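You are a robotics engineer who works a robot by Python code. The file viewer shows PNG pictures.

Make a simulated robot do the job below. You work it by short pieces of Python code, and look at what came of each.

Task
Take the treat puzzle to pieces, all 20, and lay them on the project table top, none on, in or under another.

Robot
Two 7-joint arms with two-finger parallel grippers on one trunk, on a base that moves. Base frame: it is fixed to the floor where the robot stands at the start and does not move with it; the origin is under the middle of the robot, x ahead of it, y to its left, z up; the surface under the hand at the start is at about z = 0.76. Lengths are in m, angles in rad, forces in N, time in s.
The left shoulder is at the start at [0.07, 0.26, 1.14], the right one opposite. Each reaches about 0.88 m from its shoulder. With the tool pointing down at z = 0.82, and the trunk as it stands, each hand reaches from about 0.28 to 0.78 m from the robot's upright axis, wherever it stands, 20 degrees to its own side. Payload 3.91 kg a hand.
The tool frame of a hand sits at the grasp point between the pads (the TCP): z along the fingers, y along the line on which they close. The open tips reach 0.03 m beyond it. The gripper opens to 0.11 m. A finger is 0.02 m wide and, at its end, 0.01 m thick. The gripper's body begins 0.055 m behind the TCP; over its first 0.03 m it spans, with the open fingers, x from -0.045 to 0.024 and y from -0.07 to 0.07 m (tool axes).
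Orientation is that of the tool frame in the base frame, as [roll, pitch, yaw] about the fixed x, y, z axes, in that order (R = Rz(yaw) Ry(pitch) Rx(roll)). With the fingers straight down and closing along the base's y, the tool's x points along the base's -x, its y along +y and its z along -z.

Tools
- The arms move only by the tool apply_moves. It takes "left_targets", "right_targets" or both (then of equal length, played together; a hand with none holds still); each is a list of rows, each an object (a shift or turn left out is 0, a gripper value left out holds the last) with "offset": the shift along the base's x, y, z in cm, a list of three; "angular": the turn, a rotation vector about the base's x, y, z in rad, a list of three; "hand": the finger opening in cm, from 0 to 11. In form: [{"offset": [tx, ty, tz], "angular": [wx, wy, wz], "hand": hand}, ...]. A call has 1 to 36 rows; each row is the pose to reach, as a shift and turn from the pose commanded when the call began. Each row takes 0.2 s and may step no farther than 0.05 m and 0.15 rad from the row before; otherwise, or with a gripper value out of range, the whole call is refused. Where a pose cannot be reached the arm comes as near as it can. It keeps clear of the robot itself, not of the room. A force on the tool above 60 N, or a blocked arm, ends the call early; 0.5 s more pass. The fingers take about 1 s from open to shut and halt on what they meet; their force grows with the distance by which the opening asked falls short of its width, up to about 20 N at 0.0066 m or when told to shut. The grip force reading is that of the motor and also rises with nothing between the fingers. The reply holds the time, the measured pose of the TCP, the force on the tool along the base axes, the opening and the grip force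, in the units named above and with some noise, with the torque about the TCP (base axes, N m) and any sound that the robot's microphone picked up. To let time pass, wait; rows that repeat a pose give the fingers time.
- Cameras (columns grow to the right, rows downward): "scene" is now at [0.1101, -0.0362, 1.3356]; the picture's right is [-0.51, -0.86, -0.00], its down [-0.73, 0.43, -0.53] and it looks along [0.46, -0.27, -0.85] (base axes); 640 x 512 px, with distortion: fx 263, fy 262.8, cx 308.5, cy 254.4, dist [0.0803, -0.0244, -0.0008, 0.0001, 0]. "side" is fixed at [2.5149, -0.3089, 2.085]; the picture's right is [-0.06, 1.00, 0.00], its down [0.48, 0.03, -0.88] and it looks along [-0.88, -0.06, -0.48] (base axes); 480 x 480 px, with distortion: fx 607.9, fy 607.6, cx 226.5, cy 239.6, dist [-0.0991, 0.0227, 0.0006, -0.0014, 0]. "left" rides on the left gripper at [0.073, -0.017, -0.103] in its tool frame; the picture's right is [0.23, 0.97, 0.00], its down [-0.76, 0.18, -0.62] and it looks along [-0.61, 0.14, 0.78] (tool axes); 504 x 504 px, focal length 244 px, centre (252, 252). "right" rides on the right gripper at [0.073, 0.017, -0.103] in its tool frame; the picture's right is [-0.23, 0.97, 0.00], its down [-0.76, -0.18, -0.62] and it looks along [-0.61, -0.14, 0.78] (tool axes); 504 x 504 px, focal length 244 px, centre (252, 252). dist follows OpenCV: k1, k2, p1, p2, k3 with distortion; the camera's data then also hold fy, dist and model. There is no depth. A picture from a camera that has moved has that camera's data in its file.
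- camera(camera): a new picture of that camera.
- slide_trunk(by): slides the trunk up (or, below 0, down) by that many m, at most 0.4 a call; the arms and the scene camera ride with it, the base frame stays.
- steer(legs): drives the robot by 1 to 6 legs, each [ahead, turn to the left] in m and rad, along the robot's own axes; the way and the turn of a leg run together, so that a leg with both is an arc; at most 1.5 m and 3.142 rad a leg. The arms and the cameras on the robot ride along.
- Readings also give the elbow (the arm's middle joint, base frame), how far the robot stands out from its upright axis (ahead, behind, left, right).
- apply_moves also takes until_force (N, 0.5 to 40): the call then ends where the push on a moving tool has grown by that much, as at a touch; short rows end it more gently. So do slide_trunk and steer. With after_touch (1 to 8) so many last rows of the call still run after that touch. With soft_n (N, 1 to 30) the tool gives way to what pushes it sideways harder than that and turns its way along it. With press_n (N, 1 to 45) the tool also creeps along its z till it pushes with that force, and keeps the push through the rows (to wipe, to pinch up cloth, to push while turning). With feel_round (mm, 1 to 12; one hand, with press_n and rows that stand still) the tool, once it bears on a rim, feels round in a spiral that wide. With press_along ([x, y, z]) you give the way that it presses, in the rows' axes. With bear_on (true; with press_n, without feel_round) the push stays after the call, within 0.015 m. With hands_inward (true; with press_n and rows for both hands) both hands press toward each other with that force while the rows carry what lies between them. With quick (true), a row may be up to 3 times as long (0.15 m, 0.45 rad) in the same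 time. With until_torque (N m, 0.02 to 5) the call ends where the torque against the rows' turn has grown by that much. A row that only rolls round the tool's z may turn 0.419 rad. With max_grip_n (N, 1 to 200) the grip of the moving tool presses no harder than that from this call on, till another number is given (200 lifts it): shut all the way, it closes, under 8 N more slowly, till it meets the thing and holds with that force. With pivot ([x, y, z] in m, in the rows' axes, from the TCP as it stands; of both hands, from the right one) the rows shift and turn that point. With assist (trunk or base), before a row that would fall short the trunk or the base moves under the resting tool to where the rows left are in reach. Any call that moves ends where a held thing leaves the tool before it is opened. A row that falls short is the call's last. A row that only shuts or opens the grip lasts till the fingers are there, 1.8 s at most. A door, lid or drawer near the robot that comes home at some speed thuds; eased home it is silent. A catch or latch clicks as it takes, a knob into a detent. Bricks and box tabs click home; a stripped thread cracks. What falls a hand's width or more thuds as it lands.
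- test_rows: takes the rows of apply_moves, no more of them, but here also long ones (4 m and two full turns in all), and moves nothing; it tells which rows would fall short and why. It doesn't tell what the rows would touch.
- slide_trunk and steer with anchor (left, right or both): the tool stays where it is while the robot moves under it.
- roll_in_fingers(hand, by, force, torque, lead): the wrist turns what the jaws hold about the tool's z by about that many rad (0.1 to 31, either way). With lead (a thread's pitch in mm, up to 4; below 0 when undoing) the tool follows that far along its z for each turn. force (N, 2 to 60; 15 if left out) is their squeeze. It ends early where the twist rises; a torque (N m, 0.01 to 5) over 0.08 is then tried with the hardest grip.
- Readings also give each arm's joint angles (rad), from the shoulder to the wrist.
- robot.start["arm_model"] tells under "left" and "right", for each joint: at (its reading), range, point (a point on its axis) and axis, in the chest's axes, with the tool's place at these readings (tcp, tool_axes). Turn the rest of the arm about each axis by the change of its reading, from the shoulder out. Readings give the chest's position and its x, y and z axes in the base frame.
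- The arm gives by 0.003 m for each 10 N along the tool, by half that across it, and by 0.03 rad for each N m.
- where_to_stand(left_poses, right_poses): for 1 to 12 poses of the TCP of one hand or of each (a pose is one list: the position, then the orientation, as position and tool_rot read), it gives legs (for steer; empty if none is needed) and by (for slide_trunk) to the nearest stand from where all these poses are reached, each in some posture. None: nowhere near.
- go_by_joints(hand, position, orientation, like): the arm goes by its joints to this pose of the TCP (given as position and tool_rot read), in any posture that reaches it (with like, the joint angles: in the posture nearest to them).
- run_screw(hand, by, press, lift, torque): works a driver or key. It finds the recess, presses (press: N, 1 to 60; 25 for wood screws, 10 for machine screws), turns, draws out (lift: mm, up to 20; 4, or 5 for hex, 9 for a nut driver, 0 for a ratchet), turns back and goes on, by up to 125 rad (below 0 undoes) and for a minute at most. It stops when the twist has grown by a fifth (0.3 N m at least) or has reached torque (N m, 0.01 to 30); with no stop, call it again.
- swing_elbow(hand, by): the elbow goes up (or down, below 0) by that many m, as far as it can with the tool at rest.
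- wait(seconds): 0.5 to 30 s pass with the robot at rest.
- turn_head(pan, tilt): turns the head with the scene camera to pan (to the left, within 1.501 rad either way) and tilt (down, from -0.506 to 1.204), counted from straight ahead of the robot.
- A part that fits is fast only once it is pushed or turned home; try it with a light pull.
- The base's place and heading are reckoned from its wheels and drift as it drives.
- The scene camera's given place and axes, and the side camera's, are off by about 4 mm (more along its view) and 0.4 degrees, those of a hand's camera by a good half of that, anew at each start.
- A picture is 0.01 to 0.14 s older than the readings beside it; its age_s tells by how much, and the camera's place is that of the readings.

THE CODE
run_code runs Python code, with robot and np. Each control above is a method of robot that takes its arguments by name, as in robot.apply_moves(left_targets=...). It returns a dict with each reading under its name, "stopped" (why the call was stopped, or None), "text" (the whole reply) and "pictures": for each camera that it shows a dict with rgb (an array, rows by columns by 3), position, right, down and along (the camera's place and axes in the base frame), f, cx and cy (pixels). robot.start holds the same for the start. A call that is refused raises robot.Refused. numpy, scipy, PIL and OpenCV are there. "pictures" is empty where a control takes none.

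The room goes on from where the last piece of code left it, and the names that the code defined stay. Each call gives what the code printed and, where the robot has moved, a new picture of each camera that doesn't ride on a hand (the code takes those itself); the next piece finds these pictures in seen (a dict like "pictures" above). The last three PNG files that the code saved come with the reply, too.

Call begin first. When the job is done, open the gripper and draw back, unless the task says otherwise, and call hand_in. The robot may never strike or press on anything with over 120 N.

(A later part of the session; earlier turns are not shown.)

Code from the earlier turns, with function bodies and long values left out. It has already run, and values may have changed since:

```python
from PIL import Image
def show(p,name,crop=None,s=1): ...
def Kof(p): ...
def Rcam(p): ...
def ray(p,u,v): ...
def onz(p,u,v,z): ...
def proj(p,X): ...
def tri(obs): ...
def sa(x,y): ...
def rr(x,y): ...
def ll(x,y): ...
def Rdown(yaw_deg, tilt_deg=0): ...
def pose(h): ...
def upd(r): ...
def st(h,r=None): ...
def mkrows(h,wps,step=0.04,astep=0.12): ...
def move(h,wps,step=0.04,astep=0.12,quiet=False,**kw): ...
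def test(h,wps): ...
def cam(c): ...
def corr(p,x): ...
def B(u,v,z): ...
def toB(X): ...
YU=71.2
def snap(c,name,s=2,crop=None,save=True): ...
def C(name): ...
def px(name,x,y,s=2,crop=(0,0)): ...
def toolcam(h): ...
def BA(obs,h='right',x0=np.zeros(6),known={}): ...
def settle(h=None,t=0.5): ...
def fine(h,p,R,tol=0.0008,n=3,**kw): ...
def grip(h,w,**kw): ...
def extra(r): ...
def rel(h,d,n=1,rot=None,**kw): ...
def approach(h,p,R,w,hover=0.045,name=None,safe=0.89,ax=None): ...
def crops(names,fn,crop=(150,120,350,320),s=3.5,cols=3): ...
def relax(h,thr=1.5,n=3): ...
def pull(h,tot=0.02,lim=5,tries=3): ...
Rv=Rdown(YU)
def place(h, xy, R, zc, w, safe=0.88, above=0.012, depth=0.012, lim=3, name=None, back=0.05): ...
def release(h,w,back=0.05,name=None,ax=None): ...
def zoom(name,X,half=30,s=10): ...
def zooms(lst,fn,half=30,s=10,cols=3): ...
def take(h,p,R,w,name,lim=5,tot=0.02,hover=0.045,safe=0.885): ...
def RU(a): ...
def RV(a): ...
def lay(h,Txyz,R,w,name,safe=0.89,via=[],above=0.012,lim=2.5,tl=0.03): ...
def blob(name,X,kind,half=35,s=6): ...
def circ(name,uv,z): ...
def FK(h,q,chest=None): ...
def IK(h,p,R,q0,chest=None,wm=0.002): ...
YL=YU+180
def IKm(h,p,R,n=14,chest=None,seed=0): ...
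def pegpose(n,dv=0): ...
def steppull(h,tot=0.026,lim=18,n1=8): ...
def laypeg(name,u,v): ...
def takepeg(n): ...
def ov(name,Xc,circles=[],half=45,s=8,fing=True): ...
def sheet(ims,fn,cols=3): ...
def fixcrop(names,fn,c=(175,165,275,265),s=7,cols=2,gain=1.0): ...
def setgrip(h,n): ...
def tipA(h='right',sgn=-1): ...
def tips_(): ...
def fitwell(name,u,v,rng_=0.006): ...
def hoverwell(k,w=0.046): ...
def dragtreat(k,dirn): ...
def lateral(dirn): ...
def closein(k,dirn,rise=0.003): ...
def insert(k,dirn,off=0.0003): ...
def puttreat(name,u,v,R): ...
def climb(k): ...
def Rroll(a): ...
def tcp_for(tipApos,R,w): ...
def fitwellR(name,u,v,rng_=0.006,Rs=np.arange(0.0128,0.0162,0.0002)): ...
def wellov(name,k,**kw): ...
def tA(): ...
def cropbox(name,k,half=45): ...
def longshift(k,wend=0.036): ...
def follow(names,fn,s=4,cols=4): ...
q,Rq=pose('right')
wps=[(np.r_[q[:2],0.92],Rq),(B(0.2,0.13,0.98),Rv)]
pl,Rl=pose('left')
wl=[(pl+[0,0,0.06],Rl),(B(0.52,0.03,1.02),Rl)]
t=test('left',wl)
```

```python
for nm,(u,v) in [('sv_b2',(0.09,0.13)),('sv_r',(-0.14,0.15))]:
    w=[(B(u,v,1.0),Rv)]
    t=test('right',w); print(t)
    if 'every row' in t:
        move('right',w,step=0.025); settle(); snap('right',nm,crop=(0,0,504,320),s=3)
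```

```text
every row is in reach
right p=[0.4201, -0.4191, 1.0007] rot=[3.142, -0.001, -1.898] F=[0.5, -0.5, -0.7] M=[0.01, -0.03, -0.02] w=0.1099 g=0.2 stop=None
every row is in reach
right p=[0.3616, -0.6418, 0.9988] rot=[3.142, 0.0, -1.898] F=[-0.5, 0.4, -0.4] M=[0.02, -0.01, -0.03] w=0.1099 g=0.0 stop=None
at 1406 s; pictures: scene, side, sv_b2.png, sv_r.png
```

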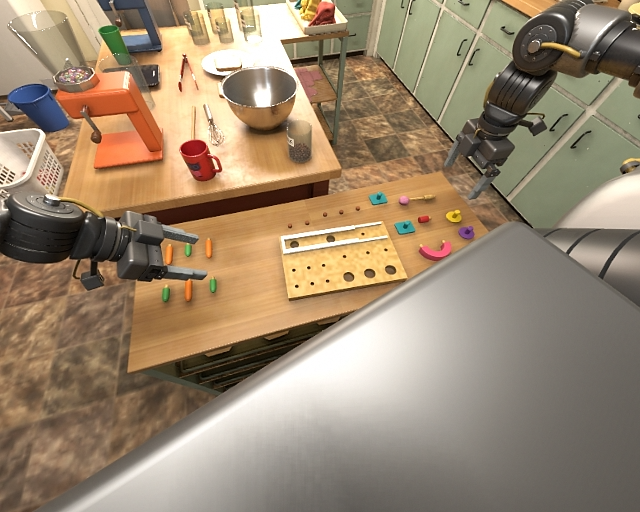

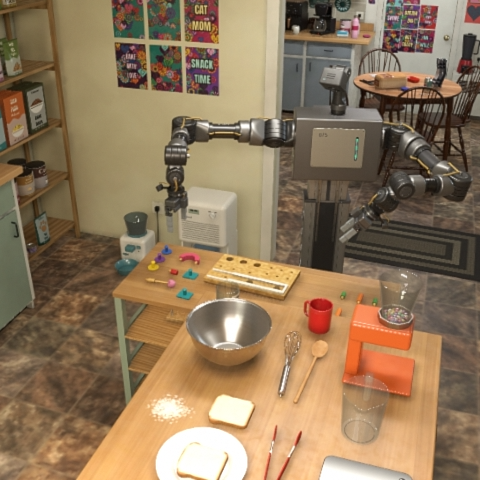

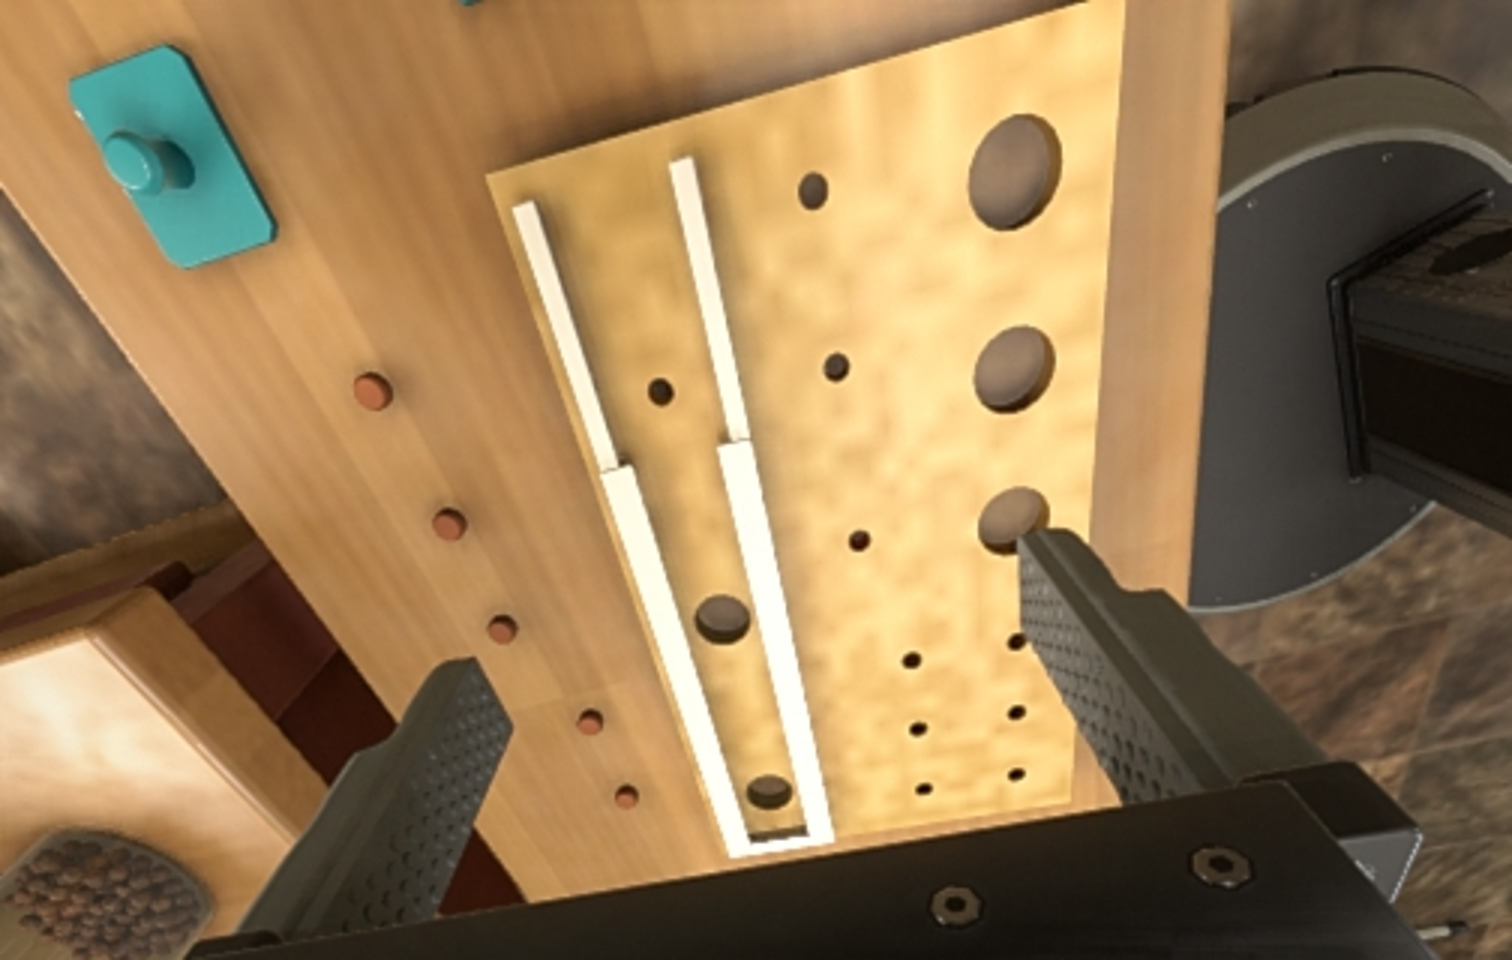

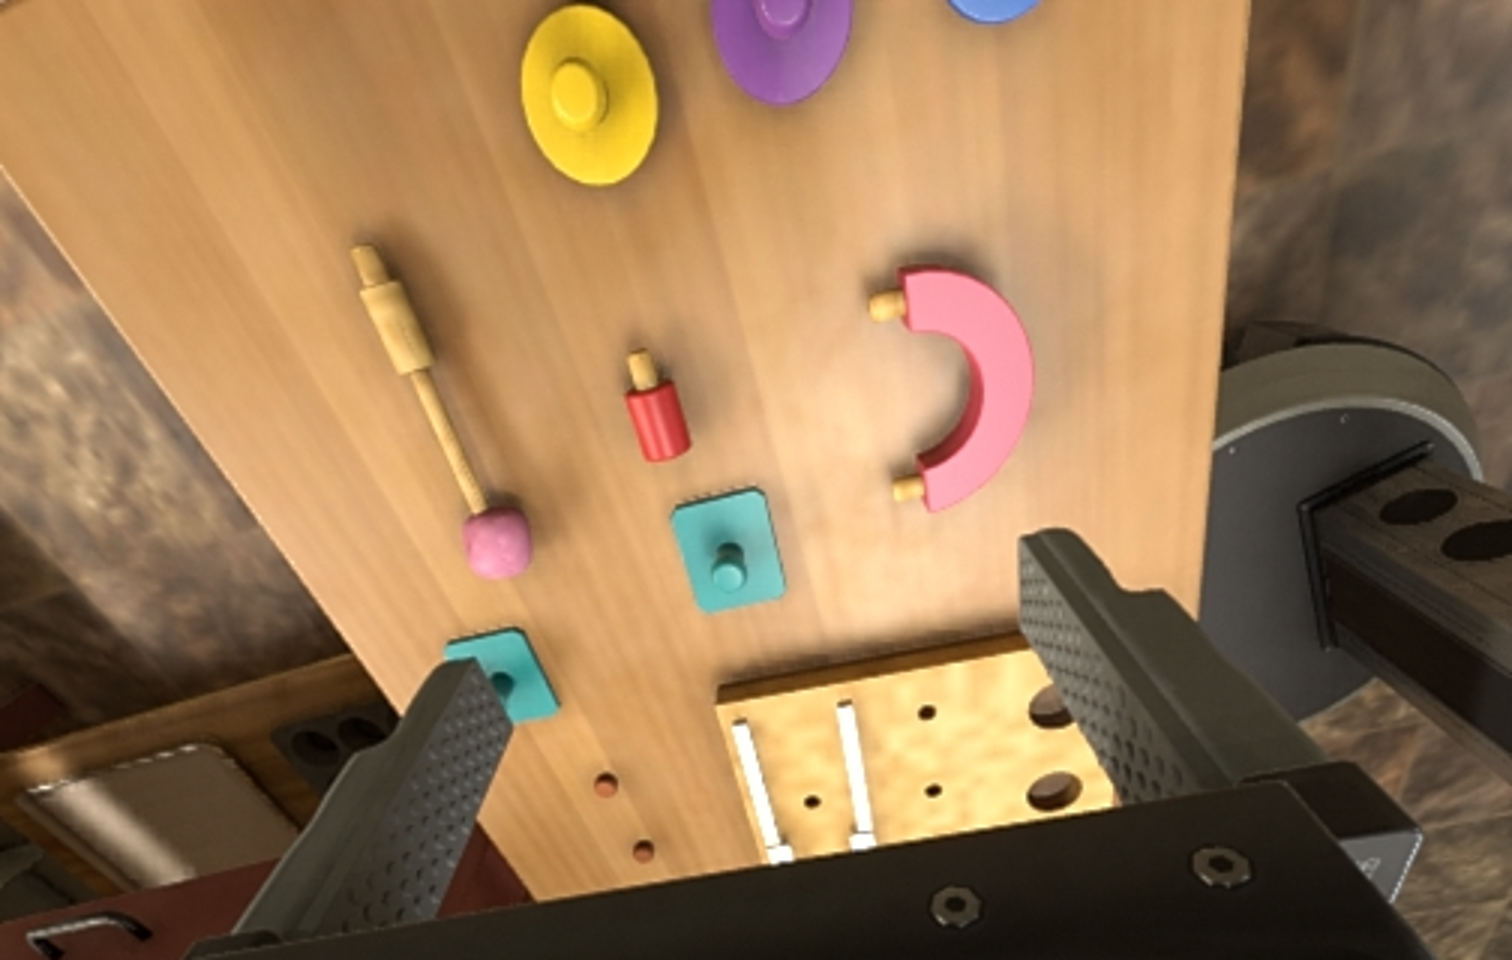

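```python
from scipy.spatial.transform import Rotation as Ro_
Rl2=Ro_.from_euler('xyz',[np.pi,0.0,1.42]).as_matrix()
w=[(B(0.64,0.12,1.03),Rl2)]
t=test('left',w); print(t)
if 'every row' in t: move('left',w,step=0.025,astep=0.08)
w=[(B(-0.22,0.12,1.03),Rv)]
t=test('right',w); print(t)
if 'every row' in t: move('right',w,step=0.025)
settle()
a=snap('left','sv_pegs',crop=(0,0,504,320),s=2); b=snap('right','sv_lids',crop=(0,0,504,320),s=2); c=snap('scene','sv_sc0',save=False)
r=robot.wait(seconds=10); print(r['text'][:600])
a2=snap('left','sv_pegs2',save=False); b2=snap('right','sv_lids2',save=False); c2=snap('scene','sv_sc1',crop=(110,150,510,390),s=4)
import cv2
for x,y in [(a,a2),(b,b2),(c,c2)]:
    d=np.abs(cv2.GaussianBlur(x['rgb'].astype(np.float32),(0,0),1.5)-cv2.GaussianBlur(y['rgb'].astype(np.float32),(0,0),1.5)).max(2)
    print(d.max(),(d>25).sum())
```

```text
every row is in reach
left p=[0.5848, 0.1046, 1.031] rot=[-3.141, 0.006, 1.423] F=[-0.2, -0.7, 0.6] M=[0.01, -0.01, 0.01] w=0.0795 g=0.2 stop=None
right hand would fall short: row 1 (row 1: joint 3, 5 at its end (1 is at the shoulder); short by 0.088 m and 0.0 rad; another posture of the arm reaches the last pose; with assist the robot looks for a place from which the rows are in reach)
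time: 1418.9
left_position: [0.5845, 0.1046, 1.031]
left_tool_rot: [3.14, 0.006, 1.423]
left_force: [-0.5, 0.2, 0.3]
left_mean force: [0.08, 0.05, 0.0]
left_moment: [0.02, -0.01, 0.03]
left_grip_width: 0.0795
left_grasp_force: 0.2
left_joint angles: [1.84, 0.152, -1.976, 1.384, -1.255, 0.328, 1.084]
left_elbow: [0.4397, 0.2884, 1.3493]
right_position: [0.3612, -0.6417, 0.9992]
right_tool_rot: [3.142, -0.001, -1.898]
right_force: [-0.3, 0.0, 0.5]
right_mean force: [-0.04, 0.0, 0.1]
right_moment: [0.01, -0.01, -0.02]
right_grip_width: 0.1099
right_grasp_force: 0.0
right_joint angles: [2.421, 1.4
38.566544 12
38.099014 14
85.725494 176
at 1419 s; pictures: scene, side, sv_pegs.png, sv_lids.png, sv_sc1.png
```

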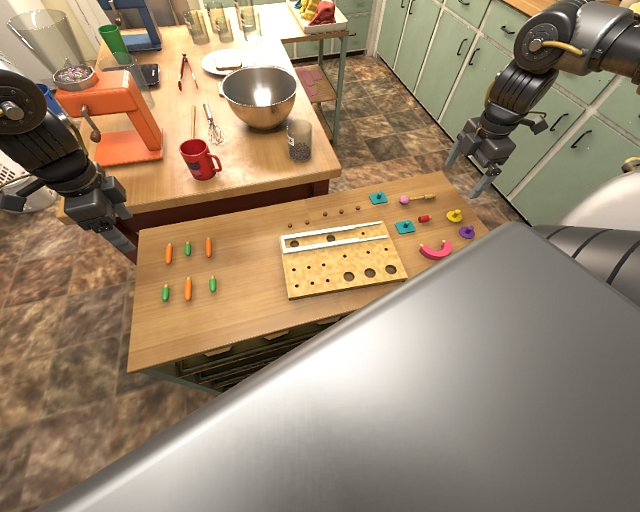

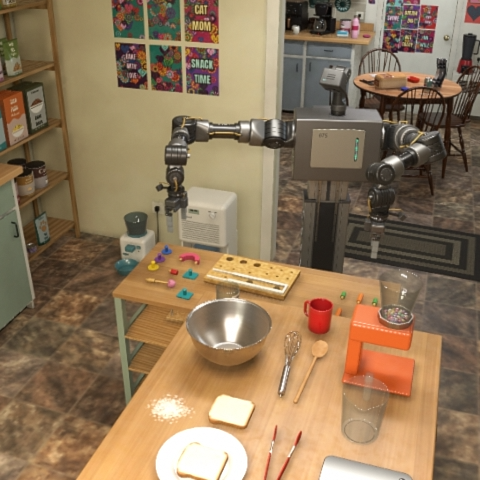

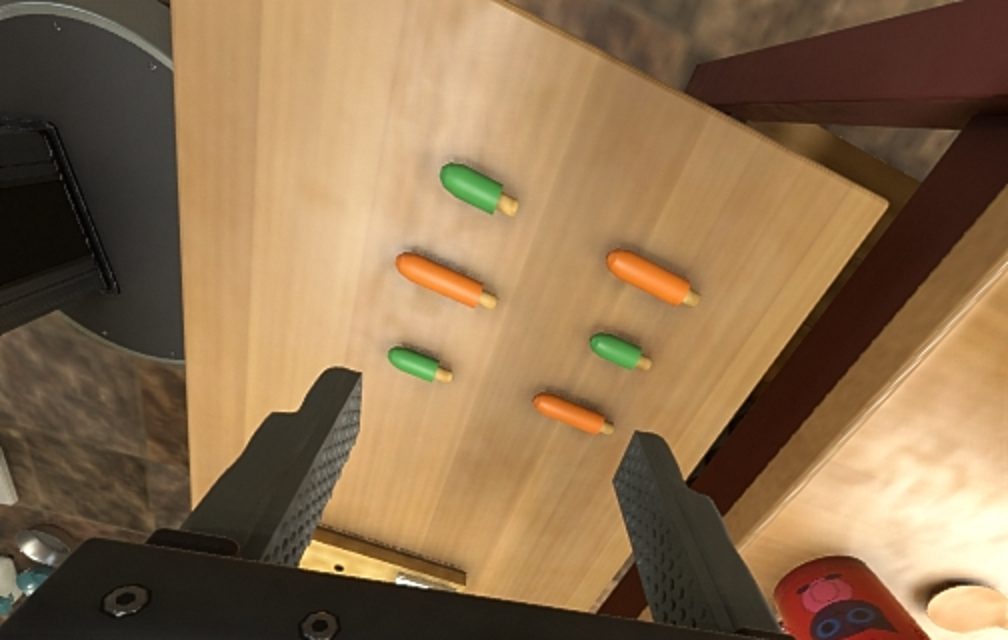

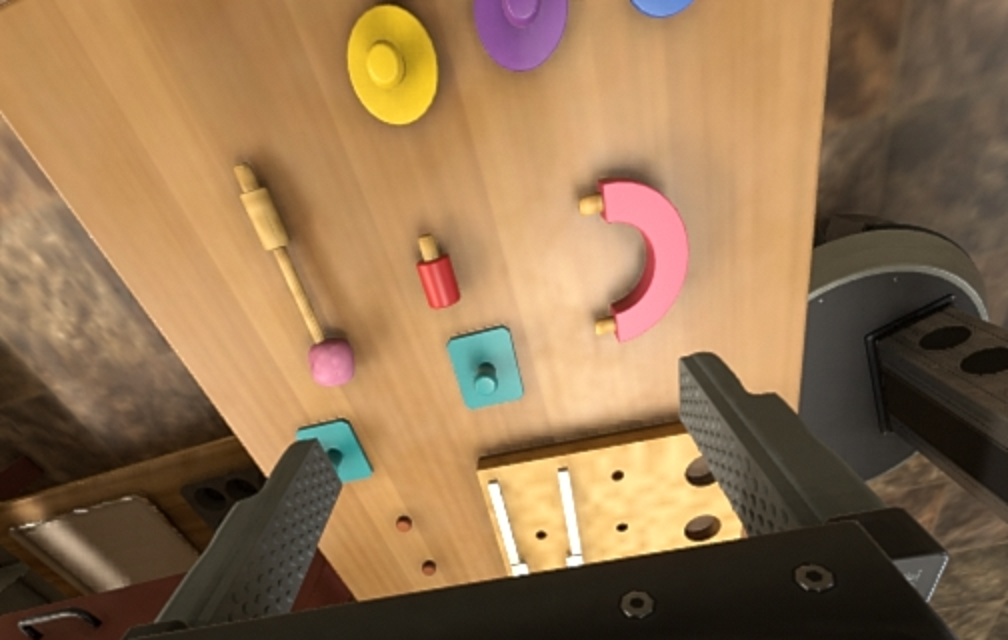

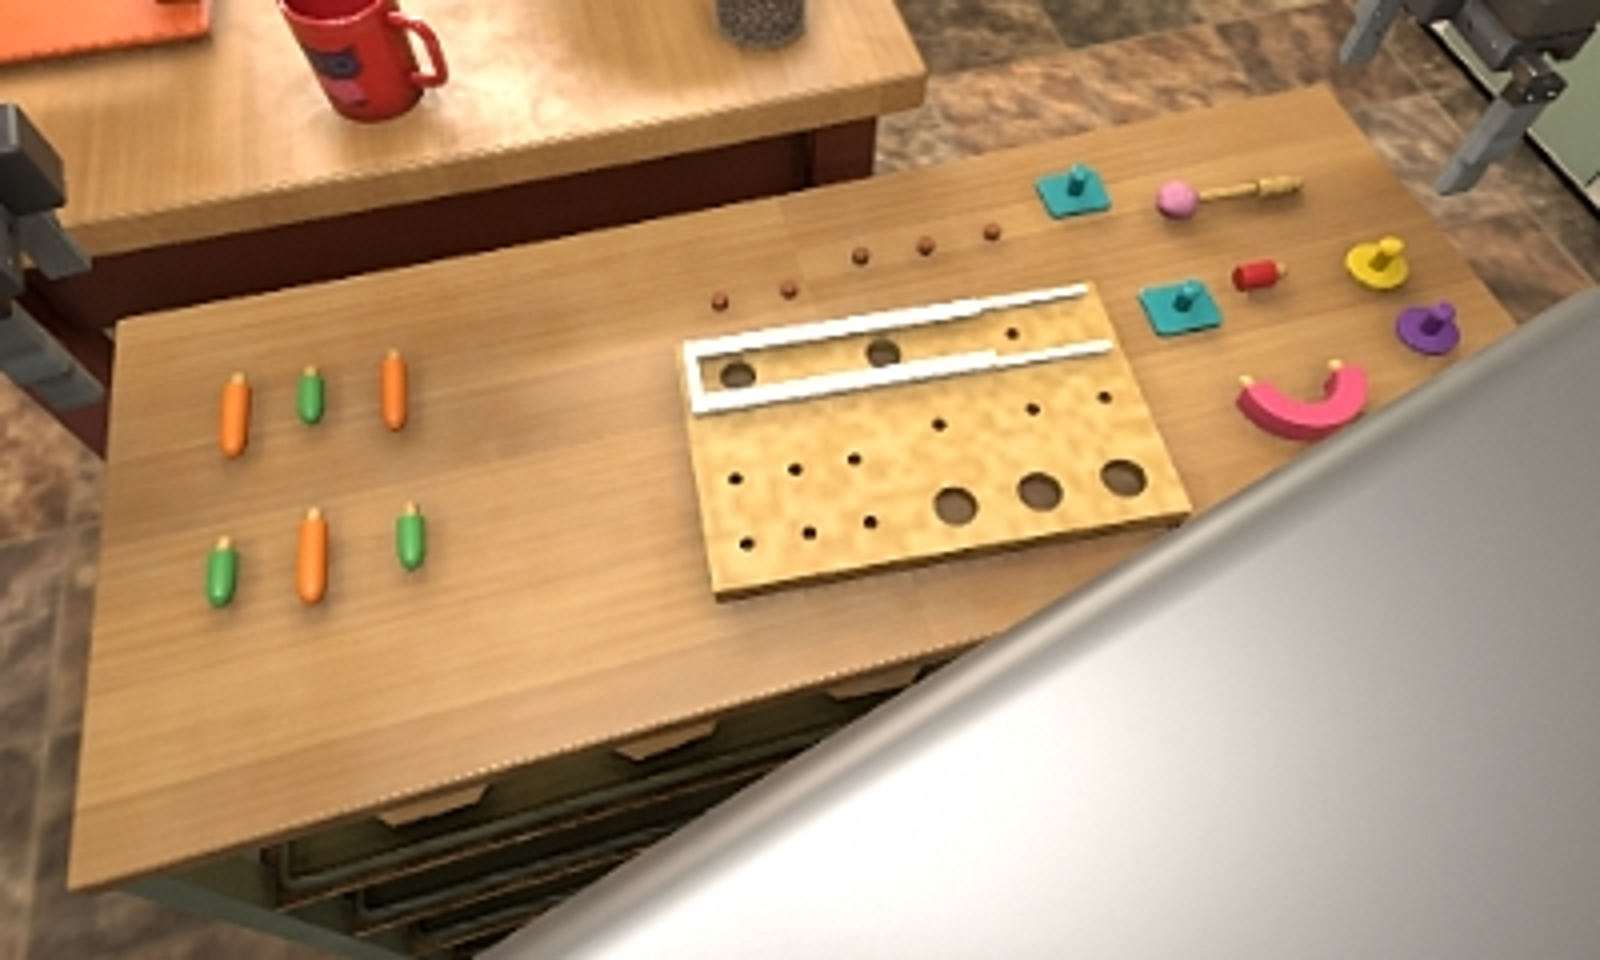

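```python
s0=robot.start['pictures']['side']['rgb']; s1=seen['side']['rgb']
im=Image.fromarray(np.hstack([s0,s1])).resize((1920,960),Image.BICUBIC); im.save('cmp.png')
print(st('left')); print(st('right'))
```

```text
left p=[0.5846, 0.1043, 1.031] rot=[-3.141, 0.006, 1.423] F=[-0.5, -0.6, 0.0] M=[-0.02, 0.01, 0.01] w=0.0795 g=0.1 stop=None
right p=[0.3612, -0.6419, 0.9991] rot=[3.142, -0.001, -1.898] F=[0.3, -0.3, -0.3] M=[0.05, 0.0, 0.02] w=0.1099 g=0.1 stop=None
at 1419 s; pictures: cmp.png
```

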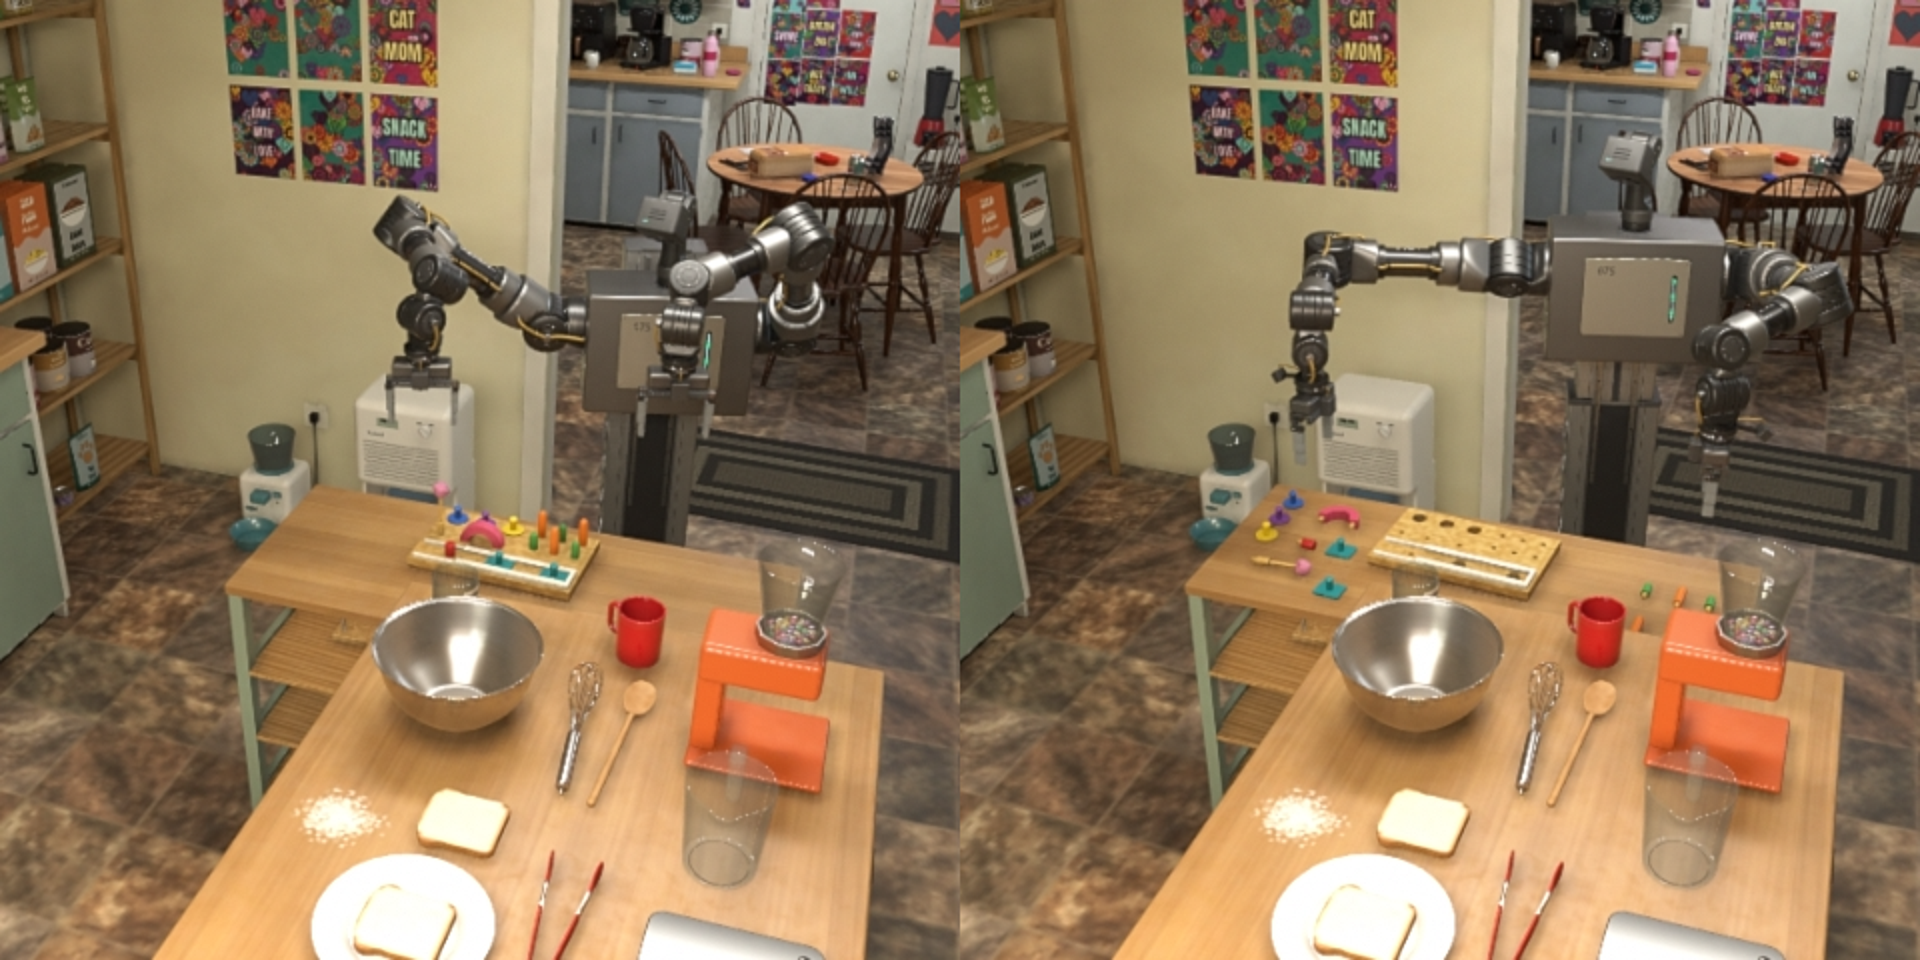

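Request:
hand_in()

```text
Handed in.
```

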